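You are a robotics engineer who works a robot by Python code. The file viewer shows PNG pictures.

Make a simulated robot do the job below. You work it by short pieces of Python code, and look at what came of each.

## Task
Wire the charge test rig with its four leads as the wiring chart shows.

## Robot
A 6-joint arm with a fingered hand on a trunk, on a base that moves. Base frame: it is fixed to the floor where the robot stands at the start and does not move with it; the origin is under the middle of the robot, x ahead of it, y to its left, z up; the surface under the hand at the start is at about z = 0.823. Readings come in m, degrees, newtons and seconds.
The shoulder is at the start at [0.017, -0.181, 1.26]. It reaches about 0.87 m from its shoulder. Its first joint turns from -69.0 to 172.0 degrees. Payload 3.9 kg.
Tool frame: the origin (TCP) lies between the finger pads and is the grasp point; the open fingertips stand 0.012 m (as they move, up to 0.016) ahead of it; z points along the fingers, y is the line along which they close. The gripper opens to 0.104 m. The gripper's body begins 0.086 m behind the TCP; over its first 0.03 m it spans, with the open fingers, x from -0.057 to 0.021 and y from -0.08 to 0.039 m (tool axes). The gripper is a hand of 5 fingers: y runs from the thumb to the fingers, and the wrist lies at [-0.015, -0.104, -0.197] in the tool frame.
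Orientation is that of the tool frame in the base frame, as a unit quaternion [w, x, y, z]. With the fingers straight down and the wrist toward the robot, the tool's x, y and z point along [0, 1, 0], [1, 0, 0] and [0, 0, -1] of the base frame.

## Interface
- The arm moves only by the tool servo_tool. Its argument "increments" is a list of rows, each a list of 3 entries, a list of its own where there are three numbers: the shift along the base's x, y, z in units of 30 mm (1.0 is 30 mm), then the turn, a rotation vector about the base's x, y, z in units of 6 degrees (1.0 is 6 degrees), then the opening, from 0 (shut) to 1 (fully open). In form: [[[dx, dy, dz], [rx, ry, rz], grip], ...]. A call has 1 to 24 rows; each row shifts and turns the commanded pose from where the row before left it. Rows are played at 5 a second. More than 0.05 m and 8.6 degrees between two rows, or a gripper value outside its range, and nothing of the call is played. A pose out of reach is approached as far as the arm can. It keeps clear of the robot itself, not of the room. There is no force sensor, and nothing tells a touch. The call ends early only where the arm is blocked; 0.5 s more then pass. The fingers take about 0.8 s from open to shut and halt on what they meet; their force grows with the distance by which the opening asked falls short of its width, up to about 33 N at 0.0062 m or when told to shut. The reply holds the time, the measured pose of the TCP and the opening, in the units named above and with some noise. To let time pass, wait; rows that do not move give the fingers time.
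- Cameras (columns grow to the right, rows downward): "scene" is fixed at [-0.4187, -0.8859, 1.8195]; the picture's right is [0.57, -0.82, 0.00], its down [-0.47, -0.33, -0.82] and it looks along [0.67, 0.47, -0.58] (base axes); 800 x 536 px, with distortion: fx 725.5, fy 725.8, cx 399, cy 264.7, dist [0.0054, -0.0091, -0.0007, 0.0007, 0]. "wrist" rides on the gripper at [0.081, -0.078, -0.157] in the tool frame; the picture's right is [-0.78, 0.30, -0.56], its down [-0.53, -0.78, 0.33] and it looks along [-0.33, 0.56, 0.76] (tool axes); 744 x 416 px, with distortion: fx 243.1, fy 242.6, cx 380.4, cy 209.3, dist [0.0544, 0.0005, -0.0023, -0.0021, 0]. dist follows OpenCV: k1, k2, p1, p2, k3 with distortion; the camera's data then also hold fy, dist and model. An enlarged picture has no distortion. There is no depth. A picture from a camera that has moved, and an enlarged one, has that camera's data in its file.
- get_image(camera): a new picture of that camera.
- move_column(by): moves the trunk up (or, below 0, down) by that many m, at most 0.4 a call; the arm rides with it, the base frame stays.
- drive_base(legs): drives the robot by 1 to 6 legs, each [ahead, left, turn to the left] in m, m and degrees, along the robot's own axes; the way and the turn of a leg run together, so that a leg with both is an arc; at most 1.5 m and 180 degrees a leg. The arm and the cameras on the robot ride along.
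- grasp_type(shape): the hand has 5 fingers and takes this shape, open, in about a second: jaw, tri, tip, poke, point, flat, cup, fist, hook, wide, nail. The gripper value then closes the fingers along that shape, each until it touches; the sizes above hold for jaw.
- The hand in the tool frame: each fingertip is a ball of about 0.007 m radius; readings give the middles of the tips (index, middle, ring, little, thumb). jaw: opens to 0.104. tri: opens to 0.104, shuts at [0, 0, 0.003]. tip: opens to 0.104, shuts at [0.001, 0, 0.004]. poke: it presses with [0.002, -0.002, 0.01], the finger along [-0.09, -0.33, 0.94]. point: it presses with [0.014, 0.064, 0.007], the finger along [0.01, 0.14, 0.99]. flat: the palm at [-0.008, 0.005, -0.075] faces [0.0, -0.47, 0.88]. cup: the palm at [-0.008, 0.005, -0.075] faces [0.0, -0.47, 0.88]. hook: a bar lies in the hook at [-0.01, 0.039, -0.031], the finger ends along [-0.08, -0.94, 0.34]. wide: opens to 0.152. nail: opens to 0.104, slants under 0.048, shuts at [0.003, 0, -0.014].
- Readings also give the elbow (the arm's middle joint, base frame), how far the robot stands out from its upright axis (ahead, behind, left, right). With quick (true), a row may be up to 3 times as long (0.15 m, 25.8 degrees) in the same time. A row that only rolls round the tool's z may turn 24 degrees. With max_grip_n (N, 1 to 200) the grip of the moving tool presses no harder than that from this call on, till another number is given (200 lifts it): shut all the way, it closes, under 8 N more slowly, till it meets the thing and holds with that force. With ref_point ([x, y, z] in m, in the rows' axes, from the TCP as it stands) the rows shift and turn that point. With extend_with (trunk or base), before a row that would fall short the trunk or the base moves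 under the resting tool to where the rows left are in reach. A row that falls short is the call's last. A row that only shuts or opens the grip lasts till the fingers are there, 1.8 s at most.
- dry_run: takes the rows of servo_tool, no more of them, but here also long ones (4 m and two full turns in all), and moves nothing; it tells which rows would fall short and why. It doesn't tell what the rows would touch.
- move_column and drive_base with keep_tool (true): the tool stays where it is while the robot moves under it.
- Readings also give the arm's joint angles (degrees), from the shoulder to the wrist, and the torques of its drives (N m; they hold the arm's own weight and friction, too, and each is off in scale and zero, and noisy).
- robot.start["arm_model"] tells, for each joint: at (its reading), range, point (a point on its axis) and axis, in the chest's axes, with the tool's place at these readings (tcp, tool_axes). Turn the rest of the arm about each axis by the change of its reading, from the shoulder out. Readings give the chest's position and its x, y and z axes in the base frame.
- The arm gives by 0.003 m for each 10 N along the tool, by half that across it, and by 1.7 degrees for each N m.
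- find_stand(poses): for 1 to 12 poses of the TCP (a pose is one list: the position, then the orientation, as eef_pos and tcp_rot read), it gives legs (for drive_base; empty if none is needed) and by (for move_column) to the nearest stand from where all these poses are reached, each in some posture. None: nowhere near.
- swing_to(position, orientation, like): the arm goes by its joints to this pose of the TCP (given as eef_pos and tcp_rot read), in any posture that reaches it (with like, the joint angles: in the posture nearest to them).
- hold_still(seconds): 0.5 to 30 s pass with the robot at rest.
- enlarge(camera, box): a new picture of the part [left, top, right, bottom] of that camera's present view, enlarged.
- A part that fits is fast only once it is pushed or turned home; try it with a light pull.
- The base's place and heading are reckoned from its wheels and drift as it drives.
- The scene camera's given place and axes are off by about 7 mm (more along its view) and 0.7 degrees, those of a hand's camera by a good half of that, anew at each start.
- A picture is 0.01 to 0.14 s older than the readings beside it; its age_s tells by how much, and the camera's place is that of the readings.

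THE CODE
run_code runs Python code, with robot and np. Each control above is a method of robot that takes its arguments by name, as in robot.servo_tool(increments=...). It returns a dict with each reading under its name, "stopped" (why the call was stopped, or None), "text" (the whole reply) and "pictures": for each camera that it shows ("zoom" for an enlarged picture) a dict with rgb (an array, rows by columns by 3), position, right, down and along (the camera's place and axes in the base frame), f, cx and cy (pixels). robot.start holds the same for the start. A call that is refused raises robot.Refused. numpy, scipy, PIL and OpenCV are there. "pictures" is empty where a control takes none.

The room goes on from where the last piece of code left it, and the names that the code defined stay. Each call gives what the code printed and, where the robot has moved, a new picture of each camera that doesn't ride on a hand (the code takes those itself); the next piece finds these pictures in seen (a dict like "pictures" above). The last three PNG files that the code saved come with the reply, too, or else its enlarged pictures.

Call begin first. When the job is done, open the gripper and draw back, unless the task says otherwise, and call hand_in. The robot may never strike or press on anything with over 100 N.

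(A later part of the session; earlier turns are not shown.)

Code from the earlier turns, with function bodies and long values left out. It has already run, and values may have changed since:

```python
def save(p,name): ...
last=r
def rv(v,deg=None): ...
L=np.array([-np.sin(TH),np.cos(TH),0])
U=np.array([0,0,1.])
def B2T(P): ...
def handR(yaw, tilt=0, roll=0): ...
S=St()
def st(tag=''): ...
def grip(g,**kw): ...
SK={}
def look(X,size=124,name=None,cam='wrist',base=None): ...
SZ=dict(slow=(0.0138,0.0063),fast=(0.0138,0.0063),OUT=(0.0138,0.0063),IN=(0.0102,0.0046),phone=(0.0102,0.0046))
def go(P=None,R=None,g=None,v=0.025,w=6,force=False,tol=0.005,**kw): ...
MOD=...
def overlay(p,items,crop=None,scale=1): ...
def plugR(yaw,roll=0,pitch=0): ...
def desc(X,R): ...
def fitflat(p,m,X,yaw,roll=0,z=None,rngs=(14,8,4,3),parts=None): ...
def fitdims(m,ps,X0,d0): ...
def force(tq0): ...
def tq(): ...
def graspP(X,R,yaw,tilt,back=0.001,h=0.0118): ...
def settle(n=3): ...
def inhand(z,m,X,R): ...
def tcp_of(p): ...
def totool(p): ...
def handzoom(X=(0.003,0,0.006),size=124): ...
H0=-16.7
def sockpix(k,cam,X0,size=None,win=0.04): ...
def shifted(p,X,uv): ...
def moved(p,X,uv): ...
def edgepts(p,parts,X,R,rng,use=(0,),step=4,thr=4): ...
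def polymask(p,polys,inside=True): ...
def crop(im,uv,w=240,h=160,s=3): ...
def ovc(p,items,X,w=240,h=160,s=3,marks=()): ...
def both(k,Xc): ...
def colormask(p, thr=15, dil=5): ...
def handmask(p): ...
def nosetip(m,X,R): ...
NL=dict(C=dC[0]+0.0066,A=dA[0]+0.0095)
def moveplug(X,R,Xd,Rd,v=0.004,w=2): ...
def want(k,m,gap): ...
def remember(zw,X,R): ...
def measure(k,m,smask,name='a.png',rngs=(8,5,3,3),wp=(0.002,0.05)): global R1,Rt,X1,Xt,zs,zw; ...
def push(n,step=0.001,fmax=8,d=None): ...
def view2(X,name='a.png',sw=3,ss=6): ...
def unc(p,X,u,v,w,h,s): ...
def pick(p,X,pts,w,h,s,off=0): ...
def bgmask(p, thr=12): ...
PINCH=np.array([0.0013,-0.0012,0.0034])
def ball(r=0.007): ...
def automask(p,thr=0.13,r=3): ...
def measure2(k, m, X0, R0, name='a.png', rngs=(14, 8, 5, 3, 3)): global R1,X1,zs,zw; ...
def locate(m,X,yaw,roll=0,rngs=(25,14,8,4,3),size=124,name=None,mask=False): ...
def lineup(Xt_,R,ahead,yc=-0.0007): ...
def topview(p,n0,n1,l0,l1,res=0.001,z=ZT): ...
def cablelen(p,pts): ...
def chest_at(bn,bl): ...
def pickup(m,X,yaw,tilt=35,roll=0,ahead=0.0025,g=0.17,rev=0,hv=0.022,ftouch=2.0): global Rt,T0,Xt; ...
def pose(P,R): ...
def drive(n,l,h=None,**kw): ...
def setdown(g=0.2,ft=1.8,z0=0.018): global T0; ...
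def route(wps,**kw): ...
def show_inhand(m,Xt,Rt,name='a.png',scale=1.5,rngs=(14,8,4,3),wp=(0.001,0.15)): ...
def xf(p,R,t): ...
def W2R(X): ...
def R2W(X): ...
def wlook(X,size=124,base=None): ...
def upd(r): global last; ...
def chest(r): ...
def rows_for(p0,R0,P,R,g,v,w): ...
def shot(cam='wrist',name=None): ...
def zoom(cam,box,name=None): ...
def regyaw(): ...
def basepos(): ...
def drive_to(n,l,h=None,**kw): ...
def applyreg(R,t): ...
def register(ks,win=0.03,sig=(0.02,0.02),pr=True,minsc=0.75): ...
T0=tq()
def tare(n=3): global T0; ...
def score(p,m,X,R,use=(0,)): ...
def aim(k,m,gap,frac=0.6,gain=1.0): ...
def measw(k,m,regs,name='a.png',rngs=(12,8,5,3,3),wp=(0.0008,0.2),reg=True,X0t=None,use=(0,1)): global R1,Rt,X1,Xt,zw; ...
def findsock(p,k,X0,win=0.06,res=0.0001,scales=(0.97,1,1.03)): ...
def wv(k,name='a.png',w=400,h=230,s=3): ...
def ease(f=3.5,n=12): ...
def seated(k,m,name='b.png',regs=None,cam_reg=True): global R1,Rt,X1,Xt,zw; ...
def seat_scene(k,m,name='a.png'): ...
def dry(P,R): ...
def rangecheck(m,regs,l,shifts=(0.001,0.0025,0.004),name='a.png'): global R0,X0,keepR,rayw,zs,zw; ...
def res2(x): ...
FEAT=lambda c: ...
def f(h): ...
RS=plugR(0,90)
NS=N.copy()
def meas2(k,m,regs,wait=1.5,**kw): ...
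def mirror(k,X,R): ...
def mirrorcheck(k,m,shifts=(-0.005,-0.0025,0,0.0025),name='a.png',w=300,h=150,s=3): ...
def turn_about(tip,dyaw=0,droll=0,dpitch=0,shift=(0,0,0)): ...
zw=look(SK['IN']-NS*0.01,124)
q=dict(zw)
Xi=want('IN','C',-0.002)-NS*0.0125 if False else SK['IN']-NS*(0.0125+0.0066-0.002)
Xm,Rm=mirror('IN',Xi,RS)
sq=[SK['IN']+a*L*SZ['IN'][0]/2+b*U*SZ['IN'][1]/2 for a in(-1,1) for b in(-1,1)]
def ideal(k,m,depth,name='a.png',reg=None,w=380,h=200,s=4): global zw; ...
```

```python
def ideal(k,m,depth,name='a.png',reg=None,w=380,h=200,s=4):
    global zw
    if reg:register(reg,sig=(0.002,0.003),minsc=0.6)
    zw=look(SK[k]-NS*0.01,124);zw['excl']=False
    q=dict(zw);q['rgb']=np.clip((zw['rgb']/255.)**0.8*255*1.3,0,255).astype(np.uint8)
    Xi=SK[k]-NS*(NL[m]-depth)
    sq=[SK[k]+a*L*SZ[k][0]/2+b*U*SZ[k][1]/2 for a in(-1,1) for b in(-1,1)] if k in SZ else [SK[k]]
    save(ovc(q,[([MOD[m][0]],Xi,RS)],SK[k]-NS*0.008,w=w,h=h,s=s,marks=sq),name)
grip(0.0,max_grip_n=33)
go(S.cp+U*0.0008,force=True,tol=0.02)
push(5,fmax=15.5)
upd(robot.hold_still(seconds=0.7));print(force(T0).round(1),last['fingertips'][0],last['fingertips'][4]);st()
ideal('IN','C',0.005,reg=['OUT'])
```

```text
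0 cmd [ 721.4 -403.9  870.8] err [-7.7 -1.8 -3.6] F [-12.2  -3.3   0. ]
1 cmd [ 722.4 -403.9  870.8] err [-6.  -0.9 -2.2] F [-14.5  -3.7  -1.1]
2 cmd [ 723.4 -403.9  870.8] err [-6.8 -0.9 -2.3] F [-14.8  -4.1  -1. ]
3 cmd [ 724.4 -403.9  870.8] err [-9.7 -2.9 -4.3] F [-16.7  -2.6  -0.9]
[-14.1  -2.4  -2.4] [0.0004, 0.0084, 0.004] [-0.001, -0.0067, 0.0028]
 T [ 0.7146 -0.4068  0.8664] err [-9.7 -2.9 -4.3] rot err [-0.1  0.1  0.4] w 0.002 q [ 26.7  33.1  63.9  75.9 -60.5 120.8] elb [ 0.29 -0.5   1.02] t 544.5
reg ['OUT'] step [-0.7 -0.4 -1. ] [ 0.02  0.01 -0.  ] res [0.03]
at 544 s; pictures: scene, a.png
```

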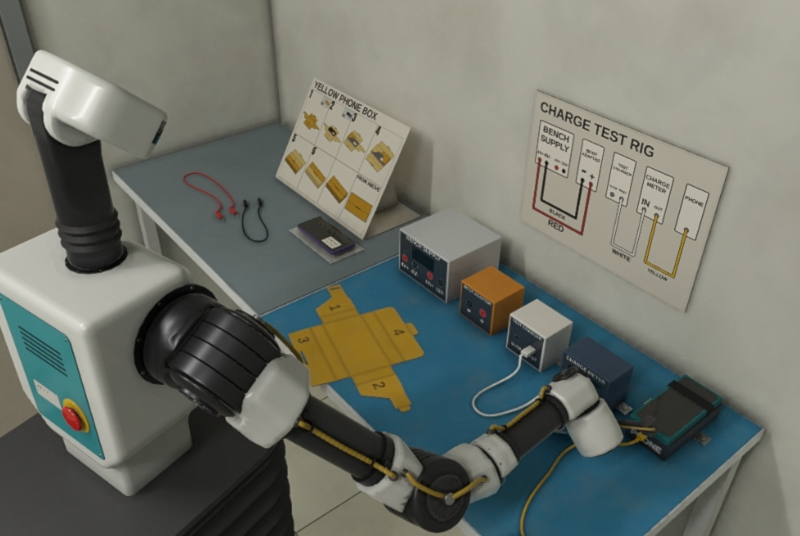

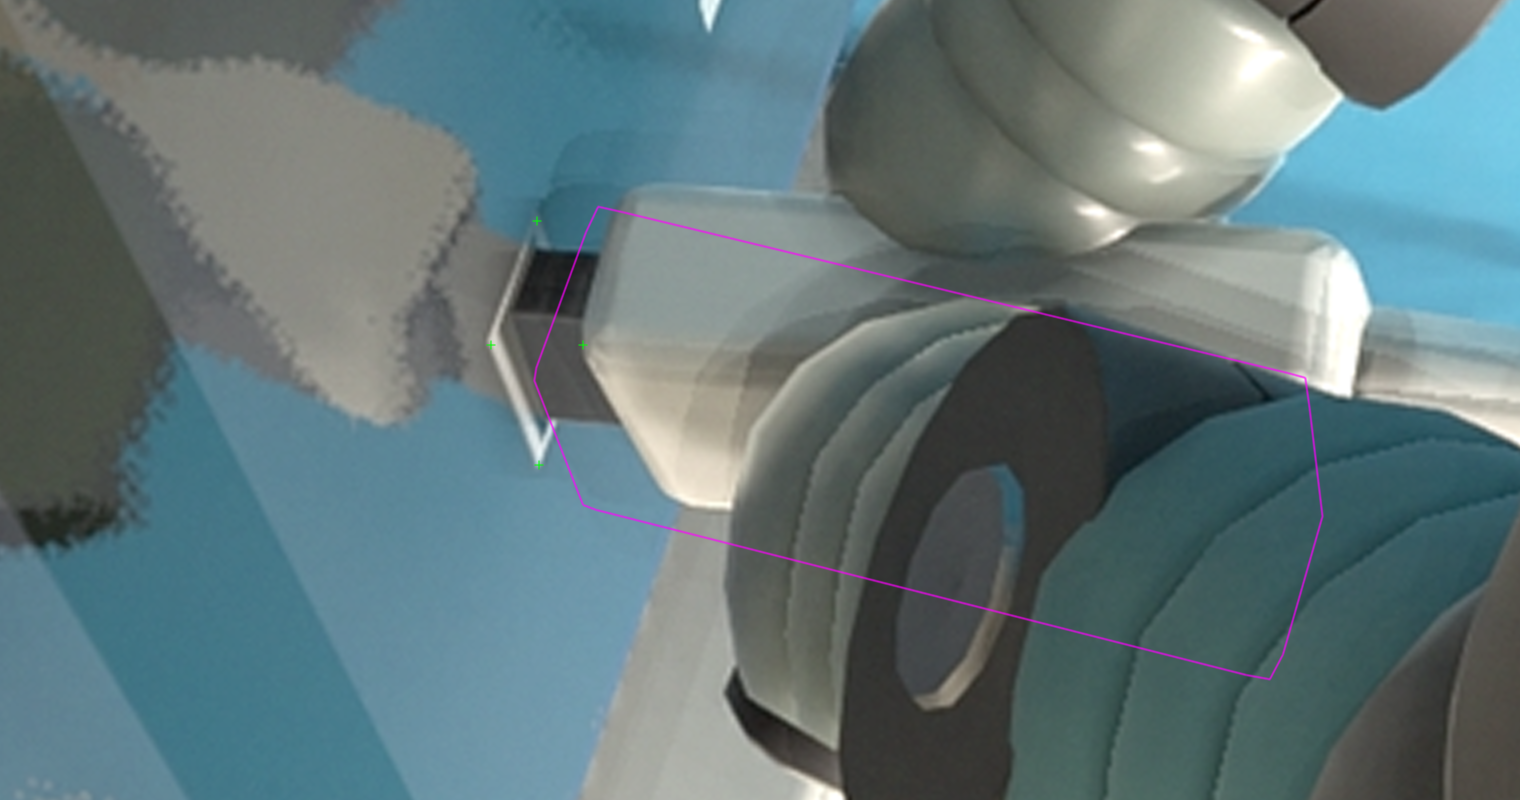

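```python
for i in range(3):
    go(S.cp+U*0.001-NS*0.0007,force=True,tol=0.02);print(force(T0).round(1))
upd(robot.hold_still(seconds=0.7));print(force(T0).round(1),last['fingertips'][0],last['fingertips'][4]);st()
ideal('IN','C',0.004,reg=['OUT'])
```

```text
[-14.9  -3.   -1.7]
[-11.5  -2.7  -3.5]
[-10.8  -3.1  -4.8]
[-12.3  -3.3  -3. ] [0.0007, 0.0091, 0.0039] [0.0002, -0.0059, 0.0012]
 T [ 0.7134 -0.4076  0.8686] err [-8.2 -3.4 -4.2] rot err [-0.   0.3  0.3] w 0.0019 q [ 26.1  33.2  65.2  75.5 -60.5 121.9] elb [ 0.29 -0.5   1.02] t 546.4
reg ['OUT'] step [ 0.6 -1.5 -0.4] [ 0.01  0.   -0.  ] res [0.06]
at 546 s; pictures: scene, a.png
```

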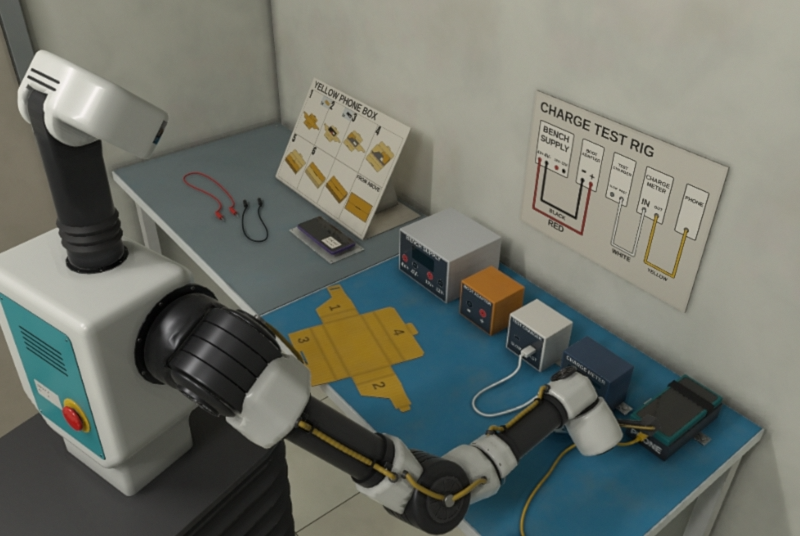

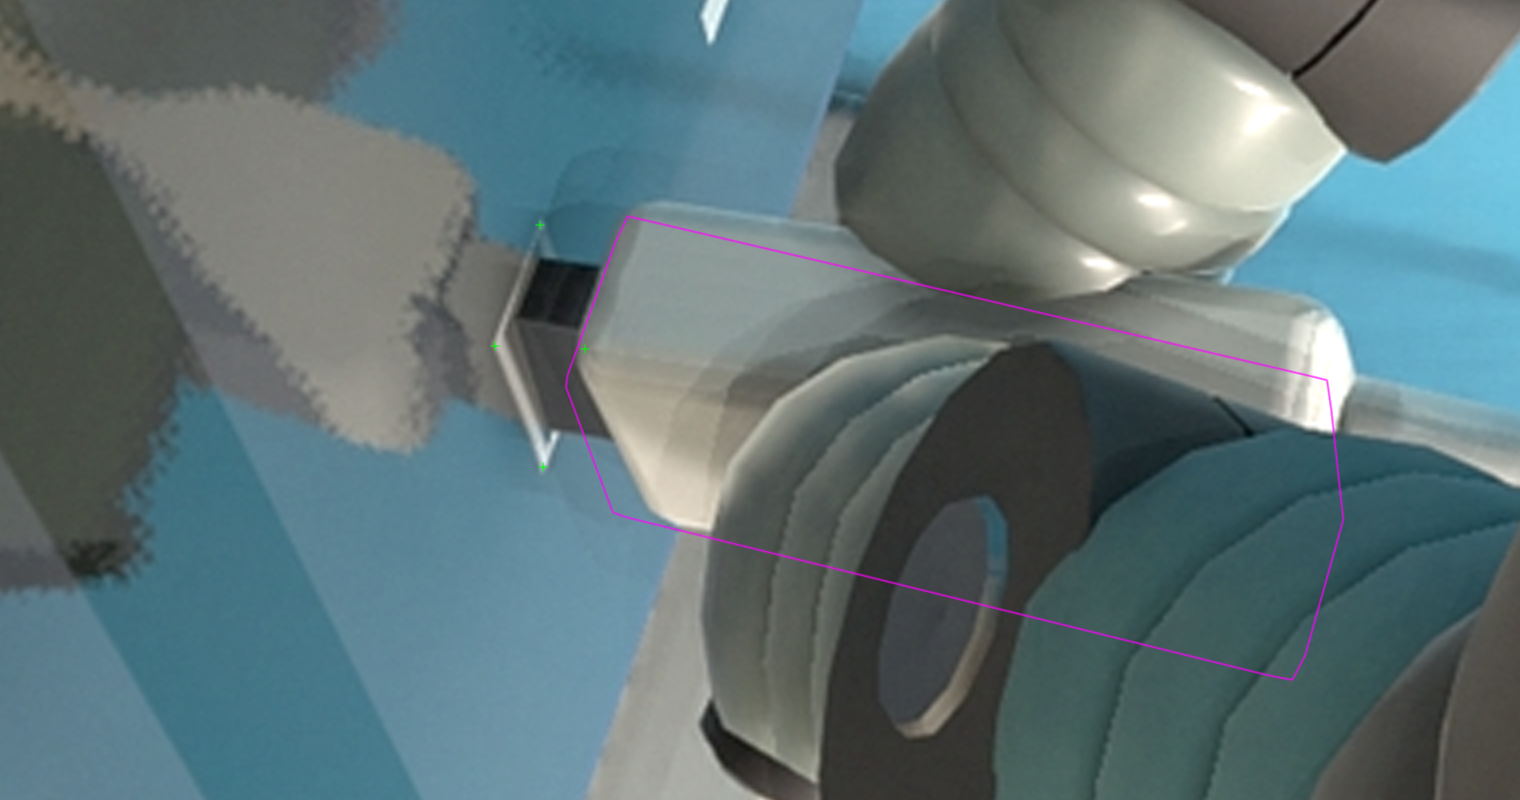

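```python
for i in range(2):
    go(S.cp+U*0.001+NS*0.0005,force=True,tol=0.02);print(force(T0).round(1))
upd(robot.hold_still(seconds=0.7));print(force(T0).round(1),last['fingertips'][0],last['fingertips'][4]);st()
ideal('IN','C',0.005,reg=['OUT'])
```

```text
[-12.   -2.8  -4.1]
[-16.   -4.2  -2.3]
[-14.5  -3.7  -3.4] [0.0007, 0.0091, 0.0039] [0.0013, -0.0065, 0.0016]
 T [ 0.715  -0.4085  0.8687] err [-8.1 -2.8 -5.7] rot err [-0.2  0.2  0.3] w 0.0019 q [ 26.3  33.2  65.1  75.4 -60.7 121.9] elb [ 0.29 -0.5   1.02] t 548.2
reg ['OUT'] step [0.  0.5 1.2] [-0.02 -0.01  0.  ] res [0.02]
at 548 s; pictures: scene, a.png
```

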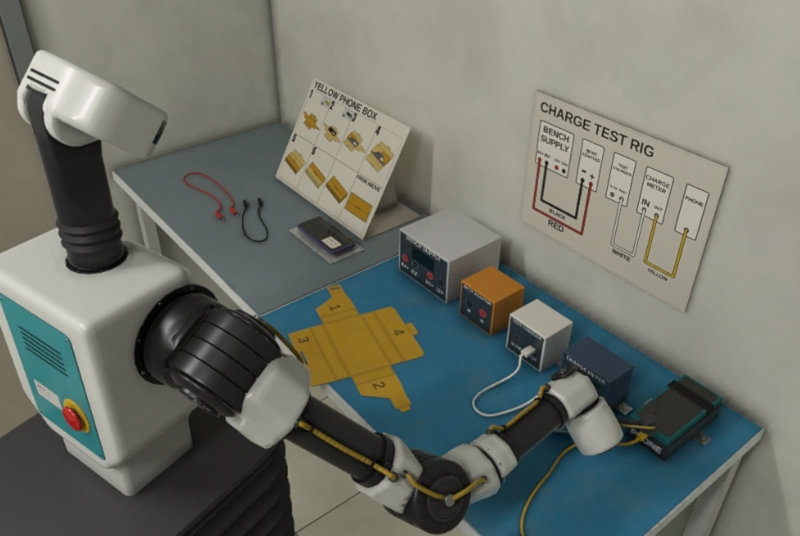

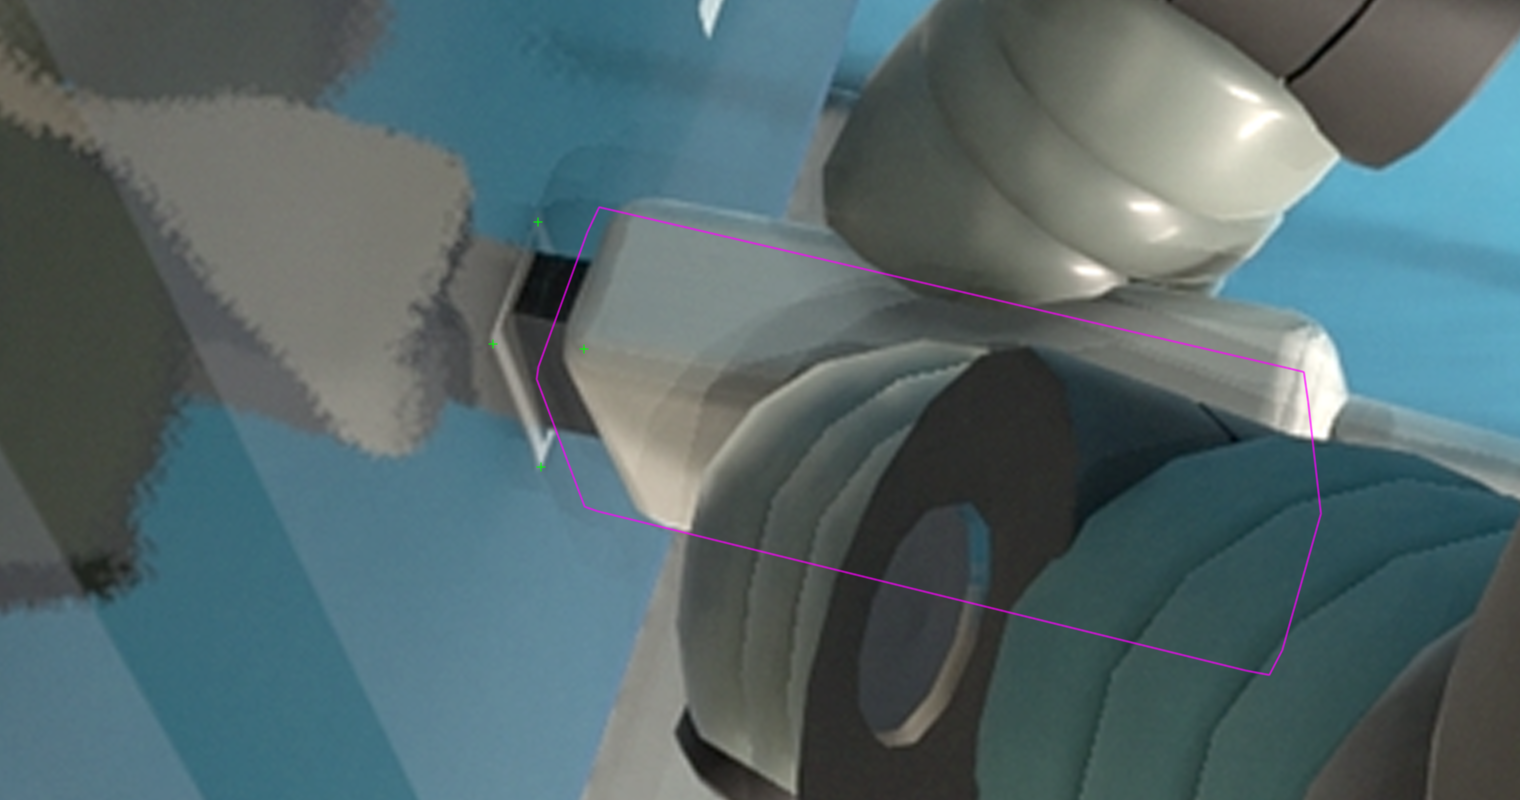

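```python
go(S.cp-NS*0.003-U*0.002-L*0.001,v=0.001,force=True,tol=0.02);print(force(T0).round(1))
go(S.cp-NS*0.0015-U*0.001-L*0.0005,v=0.001,force=True,tol=0.02);print(force(T0).round(1))
grip(0.16);upd(robot.hold_still(seconds=0.7));print(force(T0).round(1),last['fingertips'][0],last['fingertips'][4]);st()
ideal('IN','C',0.0035,reg=['OUT'])
```

```text
[-7.8 -1.3 -3.5]
[-5.7 -0.5 -3.2]
[ 2.   0.8 -0.8] [-0.0001, 0.0159, 0.0043] [-0.0003, -0.0169, 0.003]
 T [ 0.7174 -0.4062  0.8702] err [-1.3  0.5 -2.3] rot err [-0.1  0.1 -0.2] w 0.0162 q [ 25.9  33.3  65.9  75.4 -60.  122.6] elb [ 0.3  -0.5   1.02] t 552.1
reg ['OUT'] step [-0.  -0.6 -0.7] [ 0.01  0.   -0.  ] res [0.03]
at 552 s; pictures: scene, a.png
```

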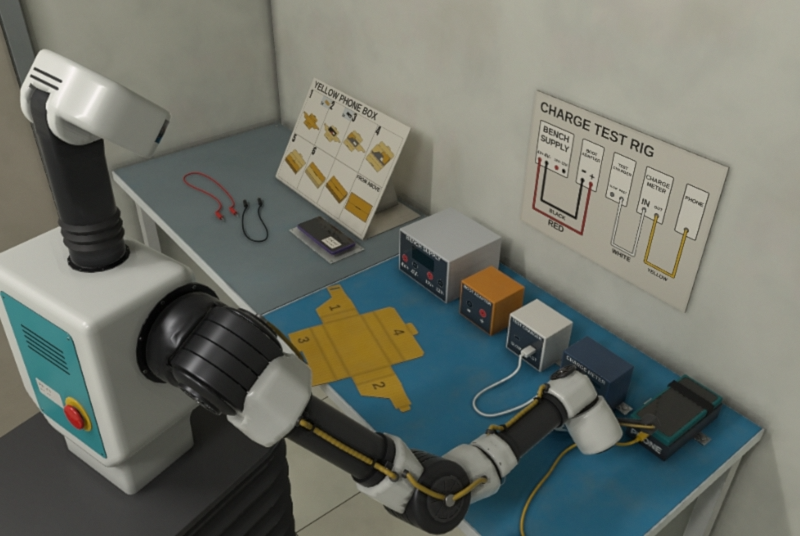

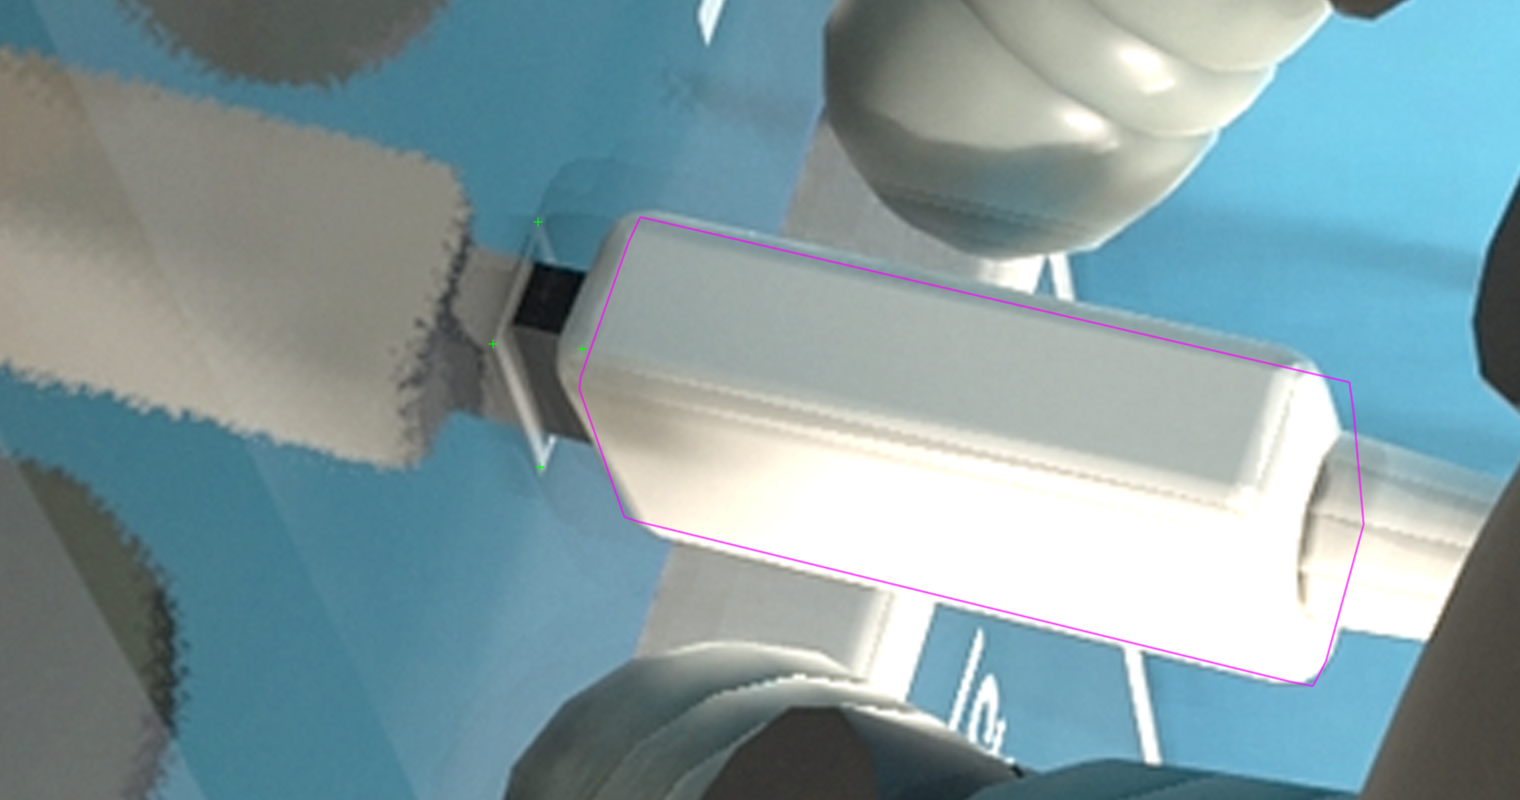

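```python
print('PINCH',PINCH,'axes in T',[B2T(S.R[:,i]).round(3) for i in range(3)])
Xc=SK['IN']-NS*(NL['C']-0.0039)
print('centre rel pinch',(B2T(Xc-(S.p+S.R@PINCH))*1000).round(1))
Rn=handR(H0,35,88);print([B2T(Rn[:,i]).round(3) for i in range(3)])
```

```text
PINCH [ 0.0013 -0.0012  0.0034] axes in T [array([ 0.771, -0.636, -0.04 ]), array([-0.009,  0.053, -0.999]), array([0.637, 0.77 , 0.035])]
centre rel pinch [-3.3  3.3 -2.1]
[array([ 0.819, -0.573,  0.02 ]), array([-0.   , -0.035, -0.999]), array([ 0.574,  0.819, -0.029])]
at 552 s; pictures: none, as the robot has not moved
```

```python
def topinch(k,m,depth,back=0.002,dl=0.0003,dz=0.0003,Rn=None,gain=1.0):
    Xc=SK[k]-NS*(NL[m]-depth+back)+L*dl+U*dz
    Rn=S.cR if Rn is None else Rn
    Rm=Rn@S.cR.T@S.R
    d=Xc-(S.p+Rm@PINCH);print('move',(B2T(d)*1000).round(1))
    go(S.cp+d*gain,Rn,v=0.002,w=1.5,force=True)
topinch('IN','C',0.0039,Rn=rv(U,2.0)@rv(NS,-2.5)@S.cR)
upd(robot.hold_still(seconds=0.6))
ideal('IN','C',0.0039,reg=['OUT'])
Xc=SK['IN']-NS*(NL['C']-0.0039);print('centre rel pinch',(B2T(Xc-(S.p+S.R@PINCH))*1000).round(1),B2T(S.R[:,1]).round(3))
```

```text
move [-5.2  3.5 -1.7]
reg ['OUT'] step [ 0.1 -0.5  0.2] [-0. -0. -0.] res [0.02]
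centre rel pinch [ 1.2  0.1 -1.6] [-0.006  0.007 -1.   ]
at 554 s; pictures: scene, a.png
```

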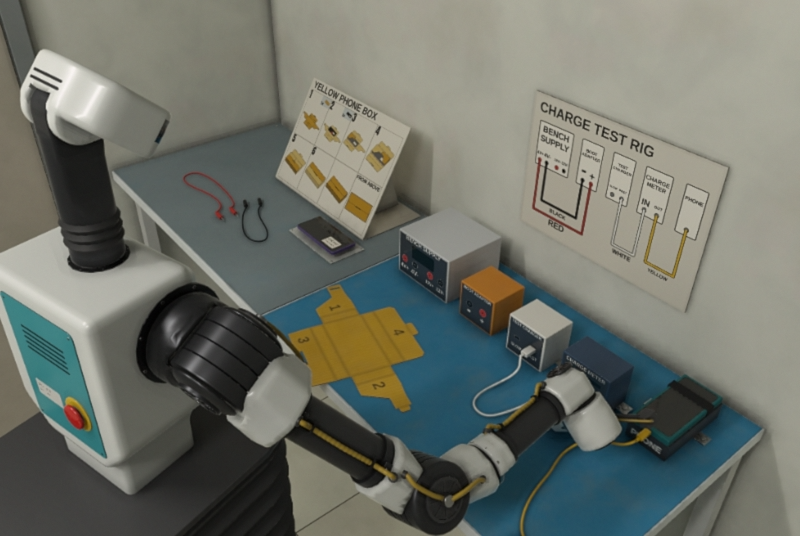

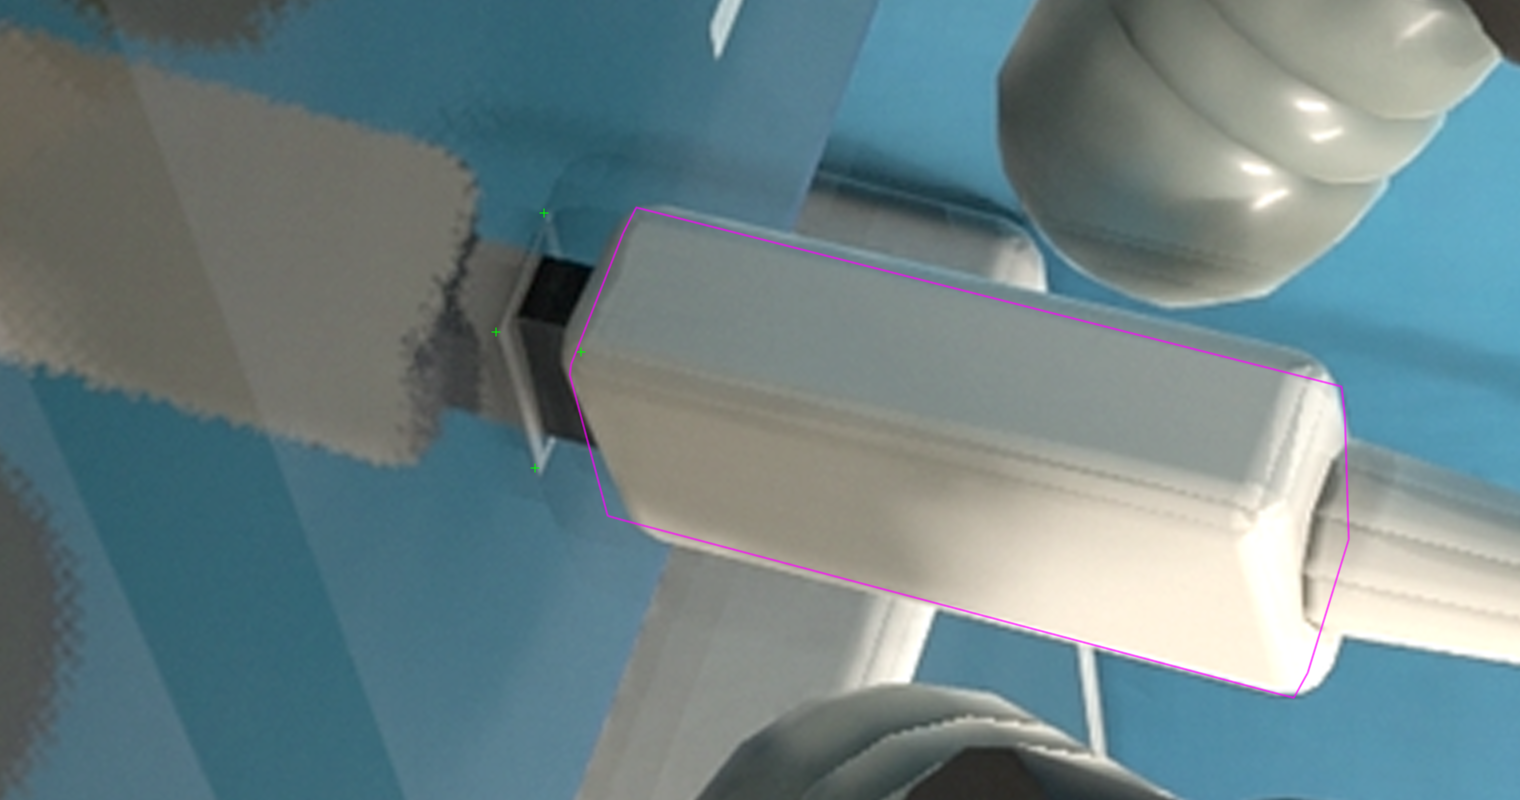

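```python
tare(2)
go(S.cp-U*0.0006+NS*0.0003,force=True)
grip(0.0,max_grip_n=12);print(force(T0).round(1))
push(3,fmax=6)
grip(0.0,max_grip_n=33);print(force(T0).round(1))
push(6,fmax=13,d=(NS+U*0.2+L*0.2))
upd(robot.hold_still(seconds=0.7));print(force(T0).round(1),last['fingertips'][0],last['fingertips'][4]);st()
ideal('IN','C',0.005,reg=['OUT'])
```

```text
[ 0.7  0.5 -1.1]
0 cmd [ 714.8 -404.3  869.7] err [-1.1 -0.2 -0.7] F [-4.2 -0.8  0.7]
1 cmd [ 715.8 -404.3  869.7] err [-1.3  0.1 -1.4] F [-4.3  0.5  0.1]
2 cmd [ 716.8 -404.3  869.7] err [-1.9 -0.1 -1.2] F [-5.9 -0.8  0. ]
[-6.  -0.3  0.6]
0 cmd [ 717.8 -404.1  869.9] err [-3.4 -0.9 -2.5] F [-7.3 -0.7  0.2]
1 cmd [ 718.8 -403.9  870.1] err [-3.9 -1.  -2.9] F [-7.7 -0.9 -0.5]
2 cmd [ 719.8 -403.7  870.3] err [-4.7 -1.1 -2.6] F [-9.3 -0.2 -1.3]
3 cmd [ 720.8 -403.5  870.5] err [-5.4 -0.9 -2.8] F [-10.5  -1.1  -1.6]
4 cmd [ 721.8 -403.3  870.7] err [-6.3 -1.2 -2.8] F [-12.   -1.   -1.5]
5 cmd [ 722.8 -403.1  870.9] err [-5.1 -1.8 -3.5] F [-14.4  -0.7  -1. ]
[-12.2  -0.   -1.7] [0.0011, 0.0092, 0.004] [-0.0016, -0.0038, 0.0015]
 T [ 0.7177 -0.405   0.8675] err [-5.2 -1.9 -3.4] rot err [-0.2  0.3 -0.2] w 0.0031 q [ 27.6  32.5  64.3  72.7 -62.4 120.6] elb [ 0.3  -0.5   1.02] t 561.5
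reg ['OUT'] step [-0.4  0.4  0.4] [-0.01 -0.   -0.  ] res [0.02]
at 561 s; pictures: scene, a.png
```

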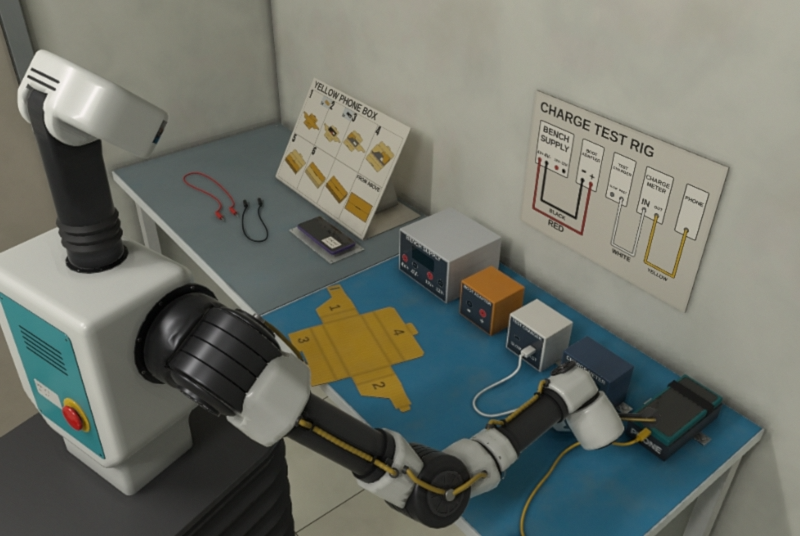

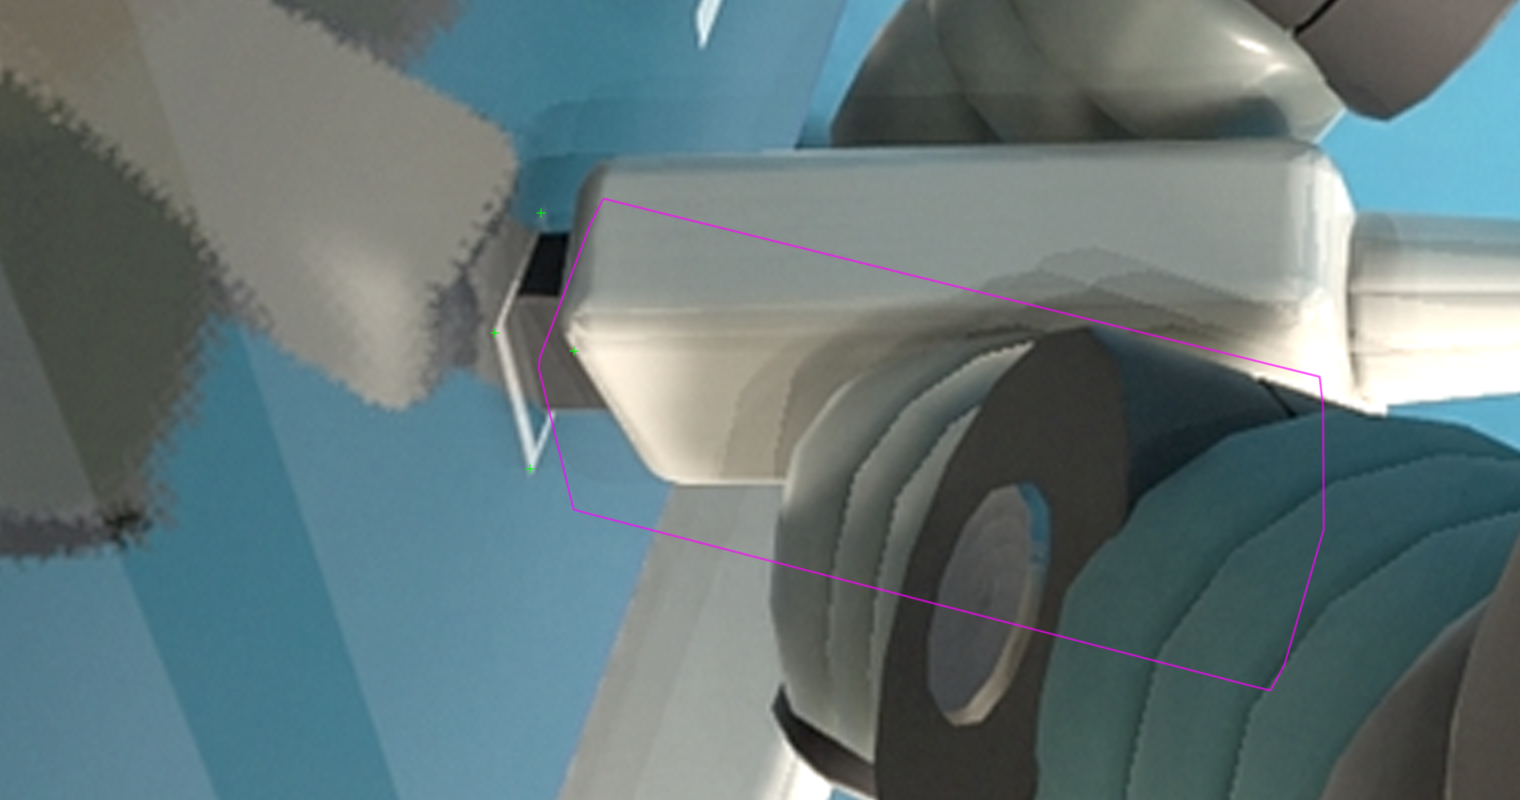

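```python
for i in range(4):
    go(S.cp+U*0.0012-NS*0.0007,force=True,tol=0.02);print(force(T0).round(1))
upd(robot.hold_still(seconds=0.7));print(force(T0).round(1),last['fingertips'][0],last['fingertips'][4]);st()
ideal('IN','C',0.005,reg=['OUT'])
```

```text
[-10.5  -0.5  -3.5]
[-13.3  -1.7  -2.6]
[-8.1  0.9 -4.2]
[-7.5  0.9 -4.1]
[-9.4  0.8 -3.2] [0.0011, 0.0092, 0.004] [0.001, -0.0049, 0.0025]
 T [ 0.7154 -0.403   0.8727] err [-4.2 -0.3 -3.4] rot err [-0.3  0.3 -0. ] w 0.0034 q [ 26.7  32.9  66.3  72.6 -62.5 122.1] elb [ 0.3  -0.5   1.02] t 564.2
reg ['OUT'] step [-1.   0.5 -0.1] [ 0.    0.   -0.01] res [0.02]
at 564 s; pictures: scene, a.png
```

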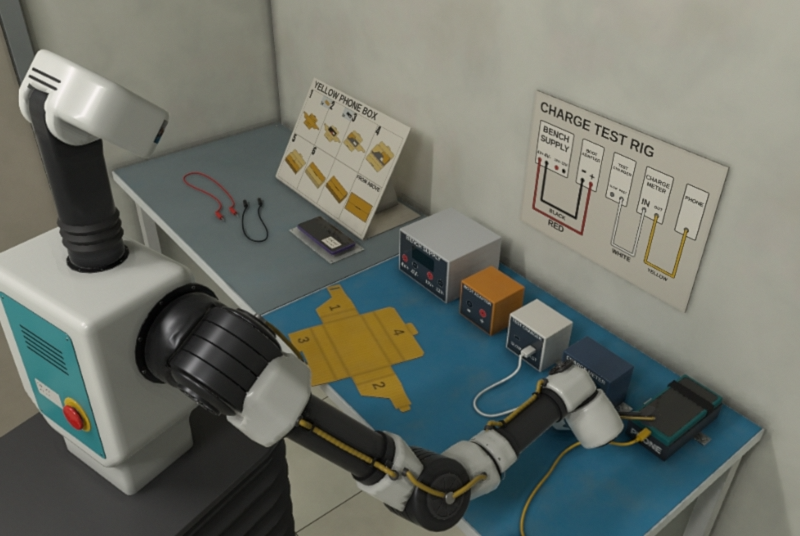

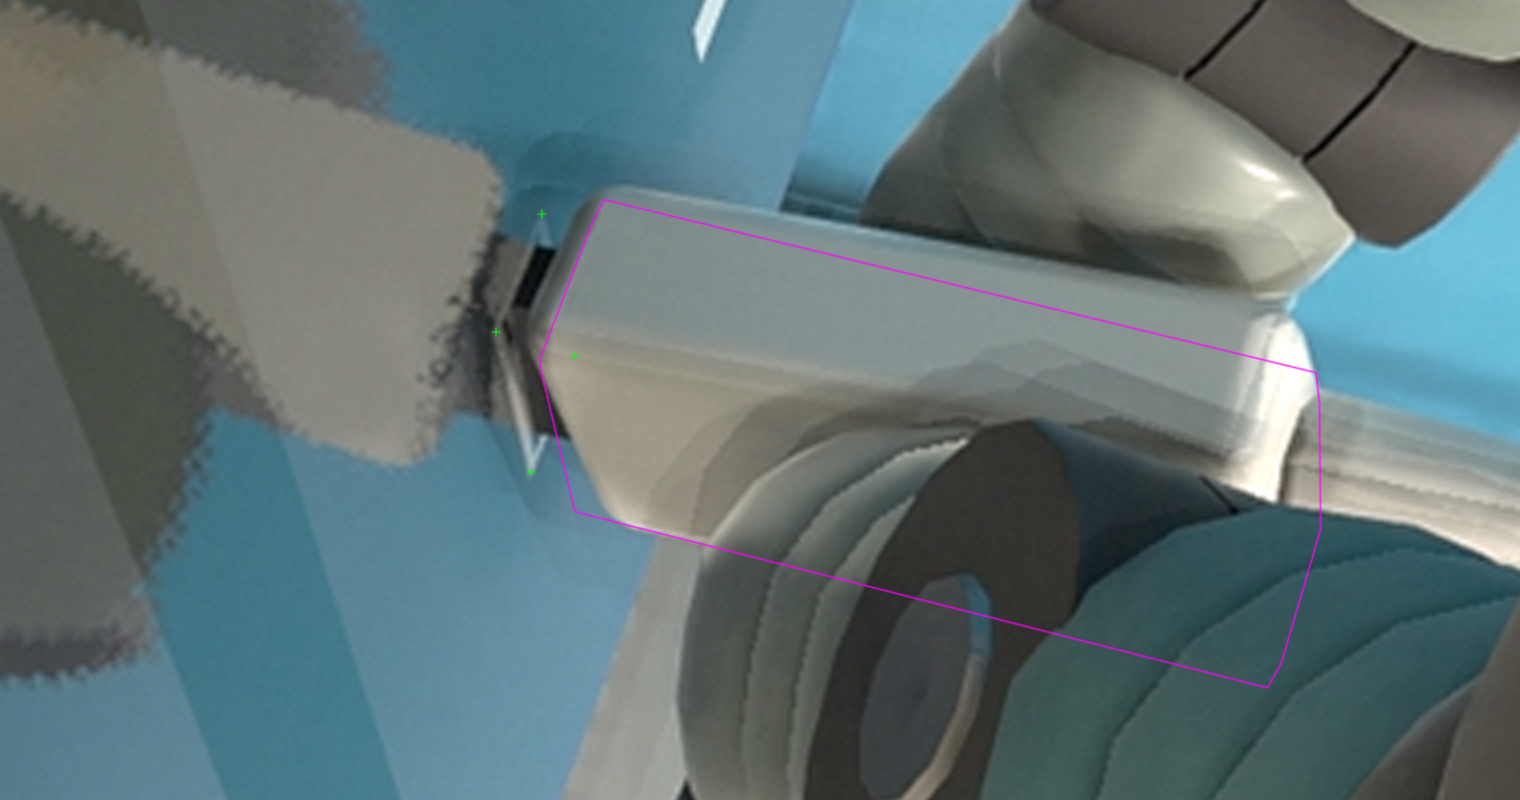

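```python
push(6,fmax=15,d=(NS+U*0.35+L*0.4))
upd(robot.hold_still(seconds=0.7));print(force(T0).round(1),last['fingertips'][0],last['fingertips'][4]);st()
ideal('IN','C',0.0066,reg=['OUT'])
```

```text
0 cmd [ 719.7 -401.9  876.3] err [-5.1 -0.7 -3.8] F [-10.8  -0.9  -3. ]
1 cmd [ 720.7 -401.5  876.7] err [-5.2 -2.2 -5.1] F [-14.4  -0.7  -2.5]
[-11.9  -0.3  -3.7] [0.0011, 0.0092, 0.004] [0.001, -0.0049, 0.0025]
 T [ 0.7155 -0.4036  0.8716] err [-5.1 -2.1 -5. ] rot err [-0.4  0.3  0. ] w 0.0041 q [ 27.   32.8  66.   72.4 -62.7 122. ] elb [ 0.3  -0.5   1.02] t 565.5
reg ['OUT'] step [0.8 0.1 0.2] [-0.   -0.    0.01] res [0.02]
at 565 s; pictures: scene, a.png
```

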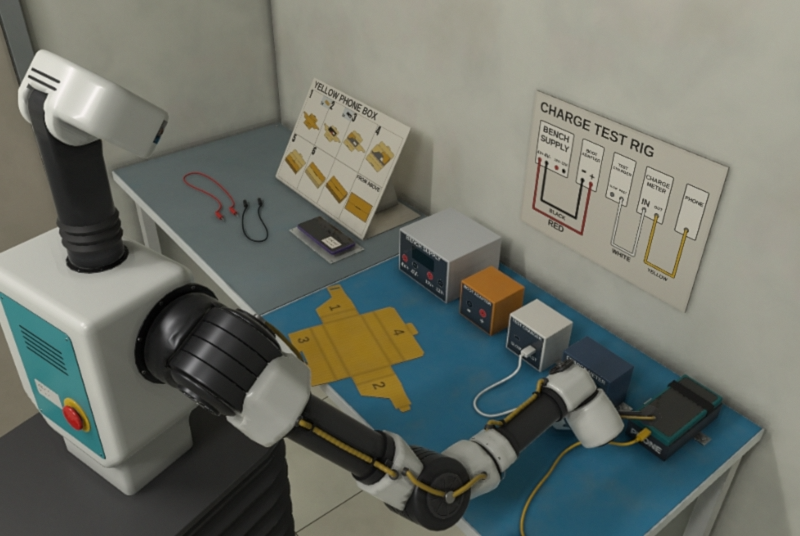

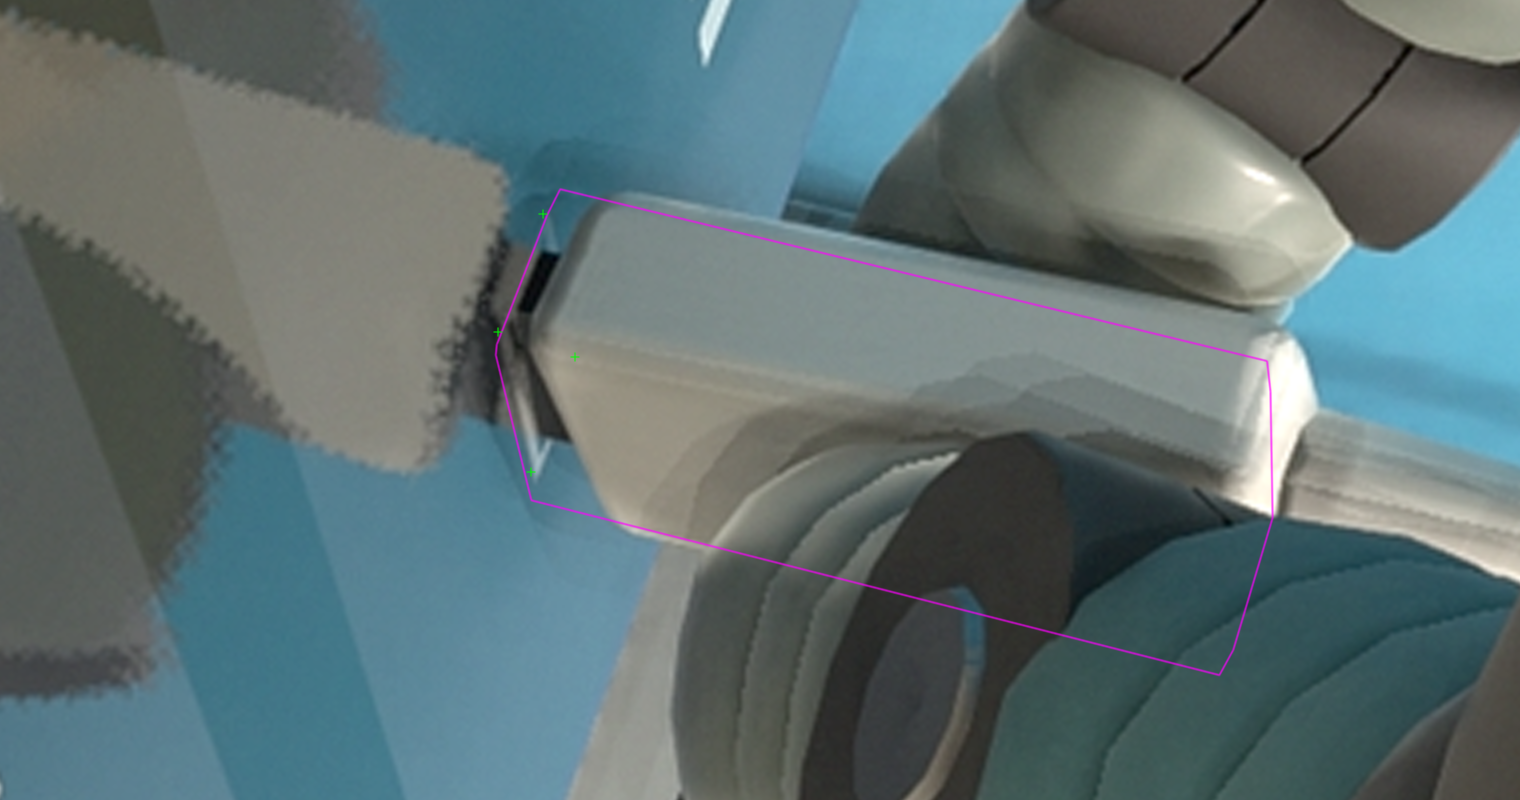

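```python
for i in range(4):
    go(S.cp+NS*0.0008+L*0.001+U*0.0002,force=True,tol=0.02);F=force(T0);print(F.round(1),(B2T(S.p)*1000).round(1))
    if F[0]<-18:break
upd(robot.hold_still(seconds=0.7));print(force(T0).round(1),last['fingertips'][0],last['fingertips'][4]);st()
ideal('IN','C',0.0066,reg=['OUT'])
```

```text
[-14.4  -3.5  -2.7] [ 715.2 -402.4  871.3]
[-16.6  -3.3  -2. ] [ 715.5 -402.5  871.3]
[-15.3  -2.7  -2.4] [ 716.4 -401.4  872.3]
[-15.5  -3.2  -3.2] [ 717.4 -400.2  873.7]
[-14.9  -3.1  -3.4] [0.0007, 0.0109, 0.0037] [0.001, -0.0049, 0.0025]
 T [ 0.717  -0.4007  0.8741] err [-7.6 -3.3 -3.5] rot err [-0.3  0.6 -0.2] w 0.0051 q [ 27.5  32.3  65.8  71.5 -62.8 122.5] elb [ 0.3  -0.49  1.02] t 568.0
reg ['OUT'] step [-0.5 -0.3 -0.5] [ 0.01  0.   -0.  ] res [0.02]
at 568 s; pictures: scene, a.png
```

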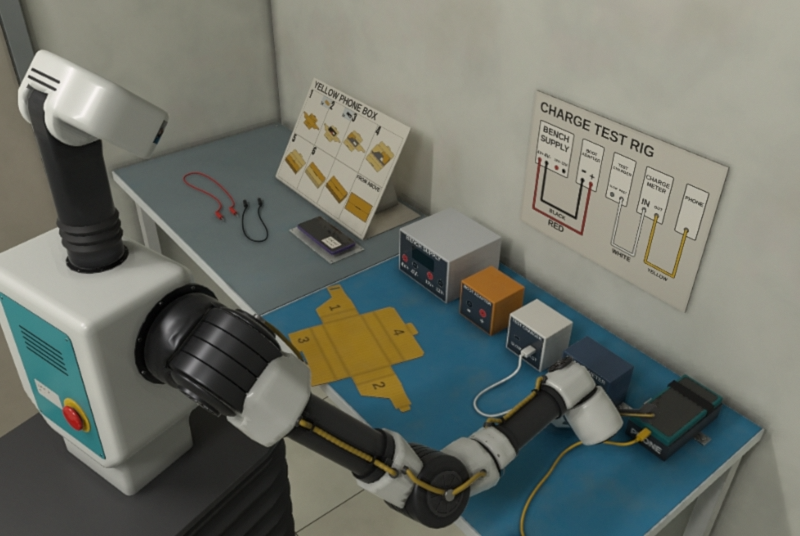

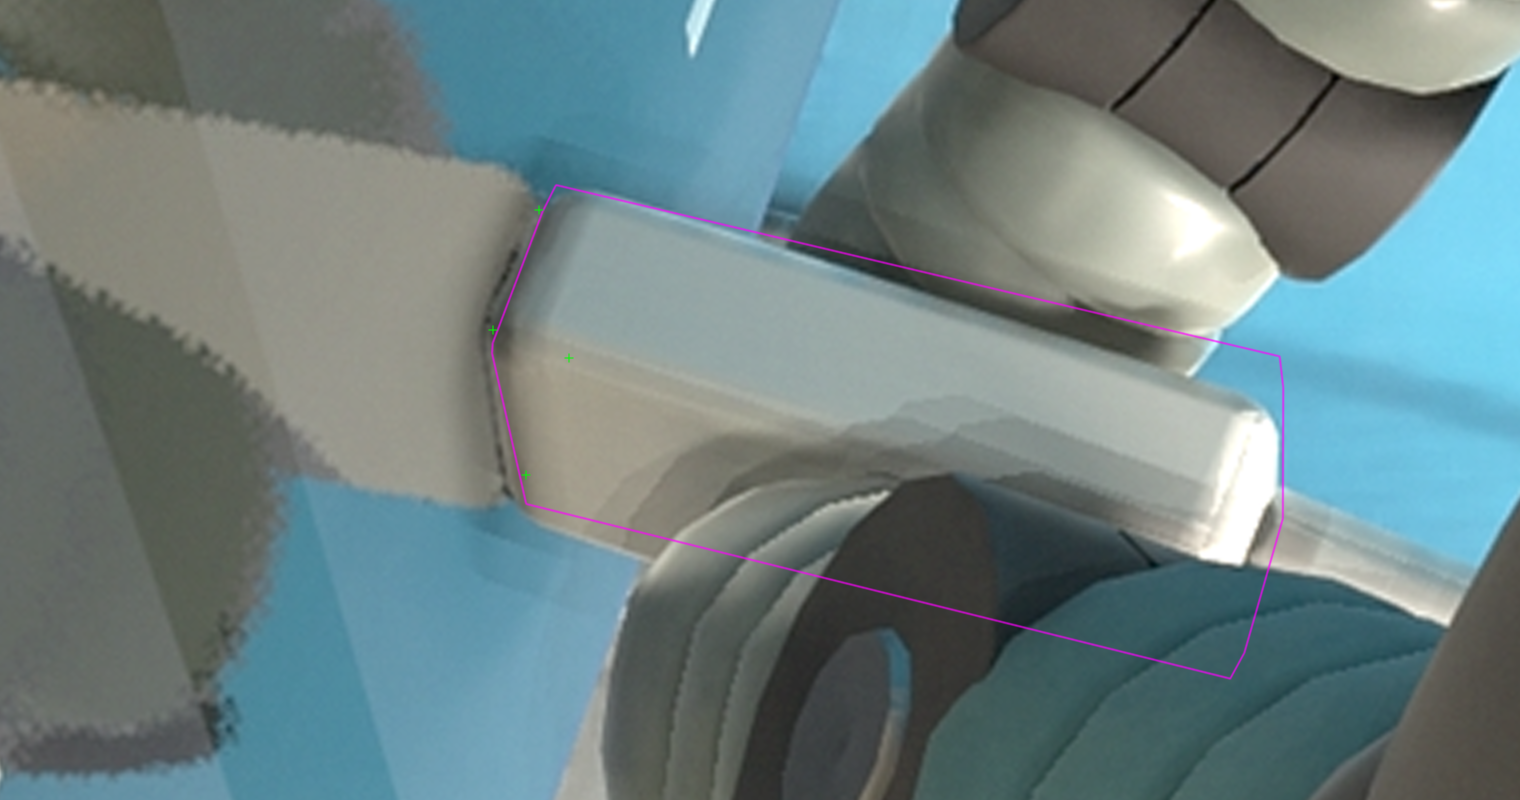

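```python
go(S.cp-U*0.002-L*0.0012,v=0.001,force=True,tol=0.02);print(force(T0).round(1))
go(S.cp-NS*0.0025-U*0.0005-L*0.0005,v=0.001,force=True,tol=0.02);print(force(T0).round(1))
ideal('IN','C',0.0066,reg=['OUT'],name='b.png')
grip(0.17);upd(robot.hold_still(seconds=0.7));print(force(T0).round(1));st()
ideal('IN','C',0.0066,reg=['OUT'])
```

```text
[-15.4  -1.   -0.3]
[-6.9  1.6 -2.6]
reg ['OUT'] step [-0.4  0.   0.2] [-0. -0. -0.] res [0.01]
[-1.6 -0.3  0. ]
 T [ 0.7203 -0.4006  0.8725] err [-0.9 -1.2 -2.3] rot err [-0.2 -0.1 -0.1] w 0.0196 q [ 27.8  32.2  65.2  72.  -62.3 121.6] elb [ 0.3  -0.49  1.02] t 571.4
reg ['OUT'] step [ 0.2 -0.2 -0. ] [ 0. -0.  0.] res [0.01]
at 571 s; pictures: scene, b.png, a.png
```

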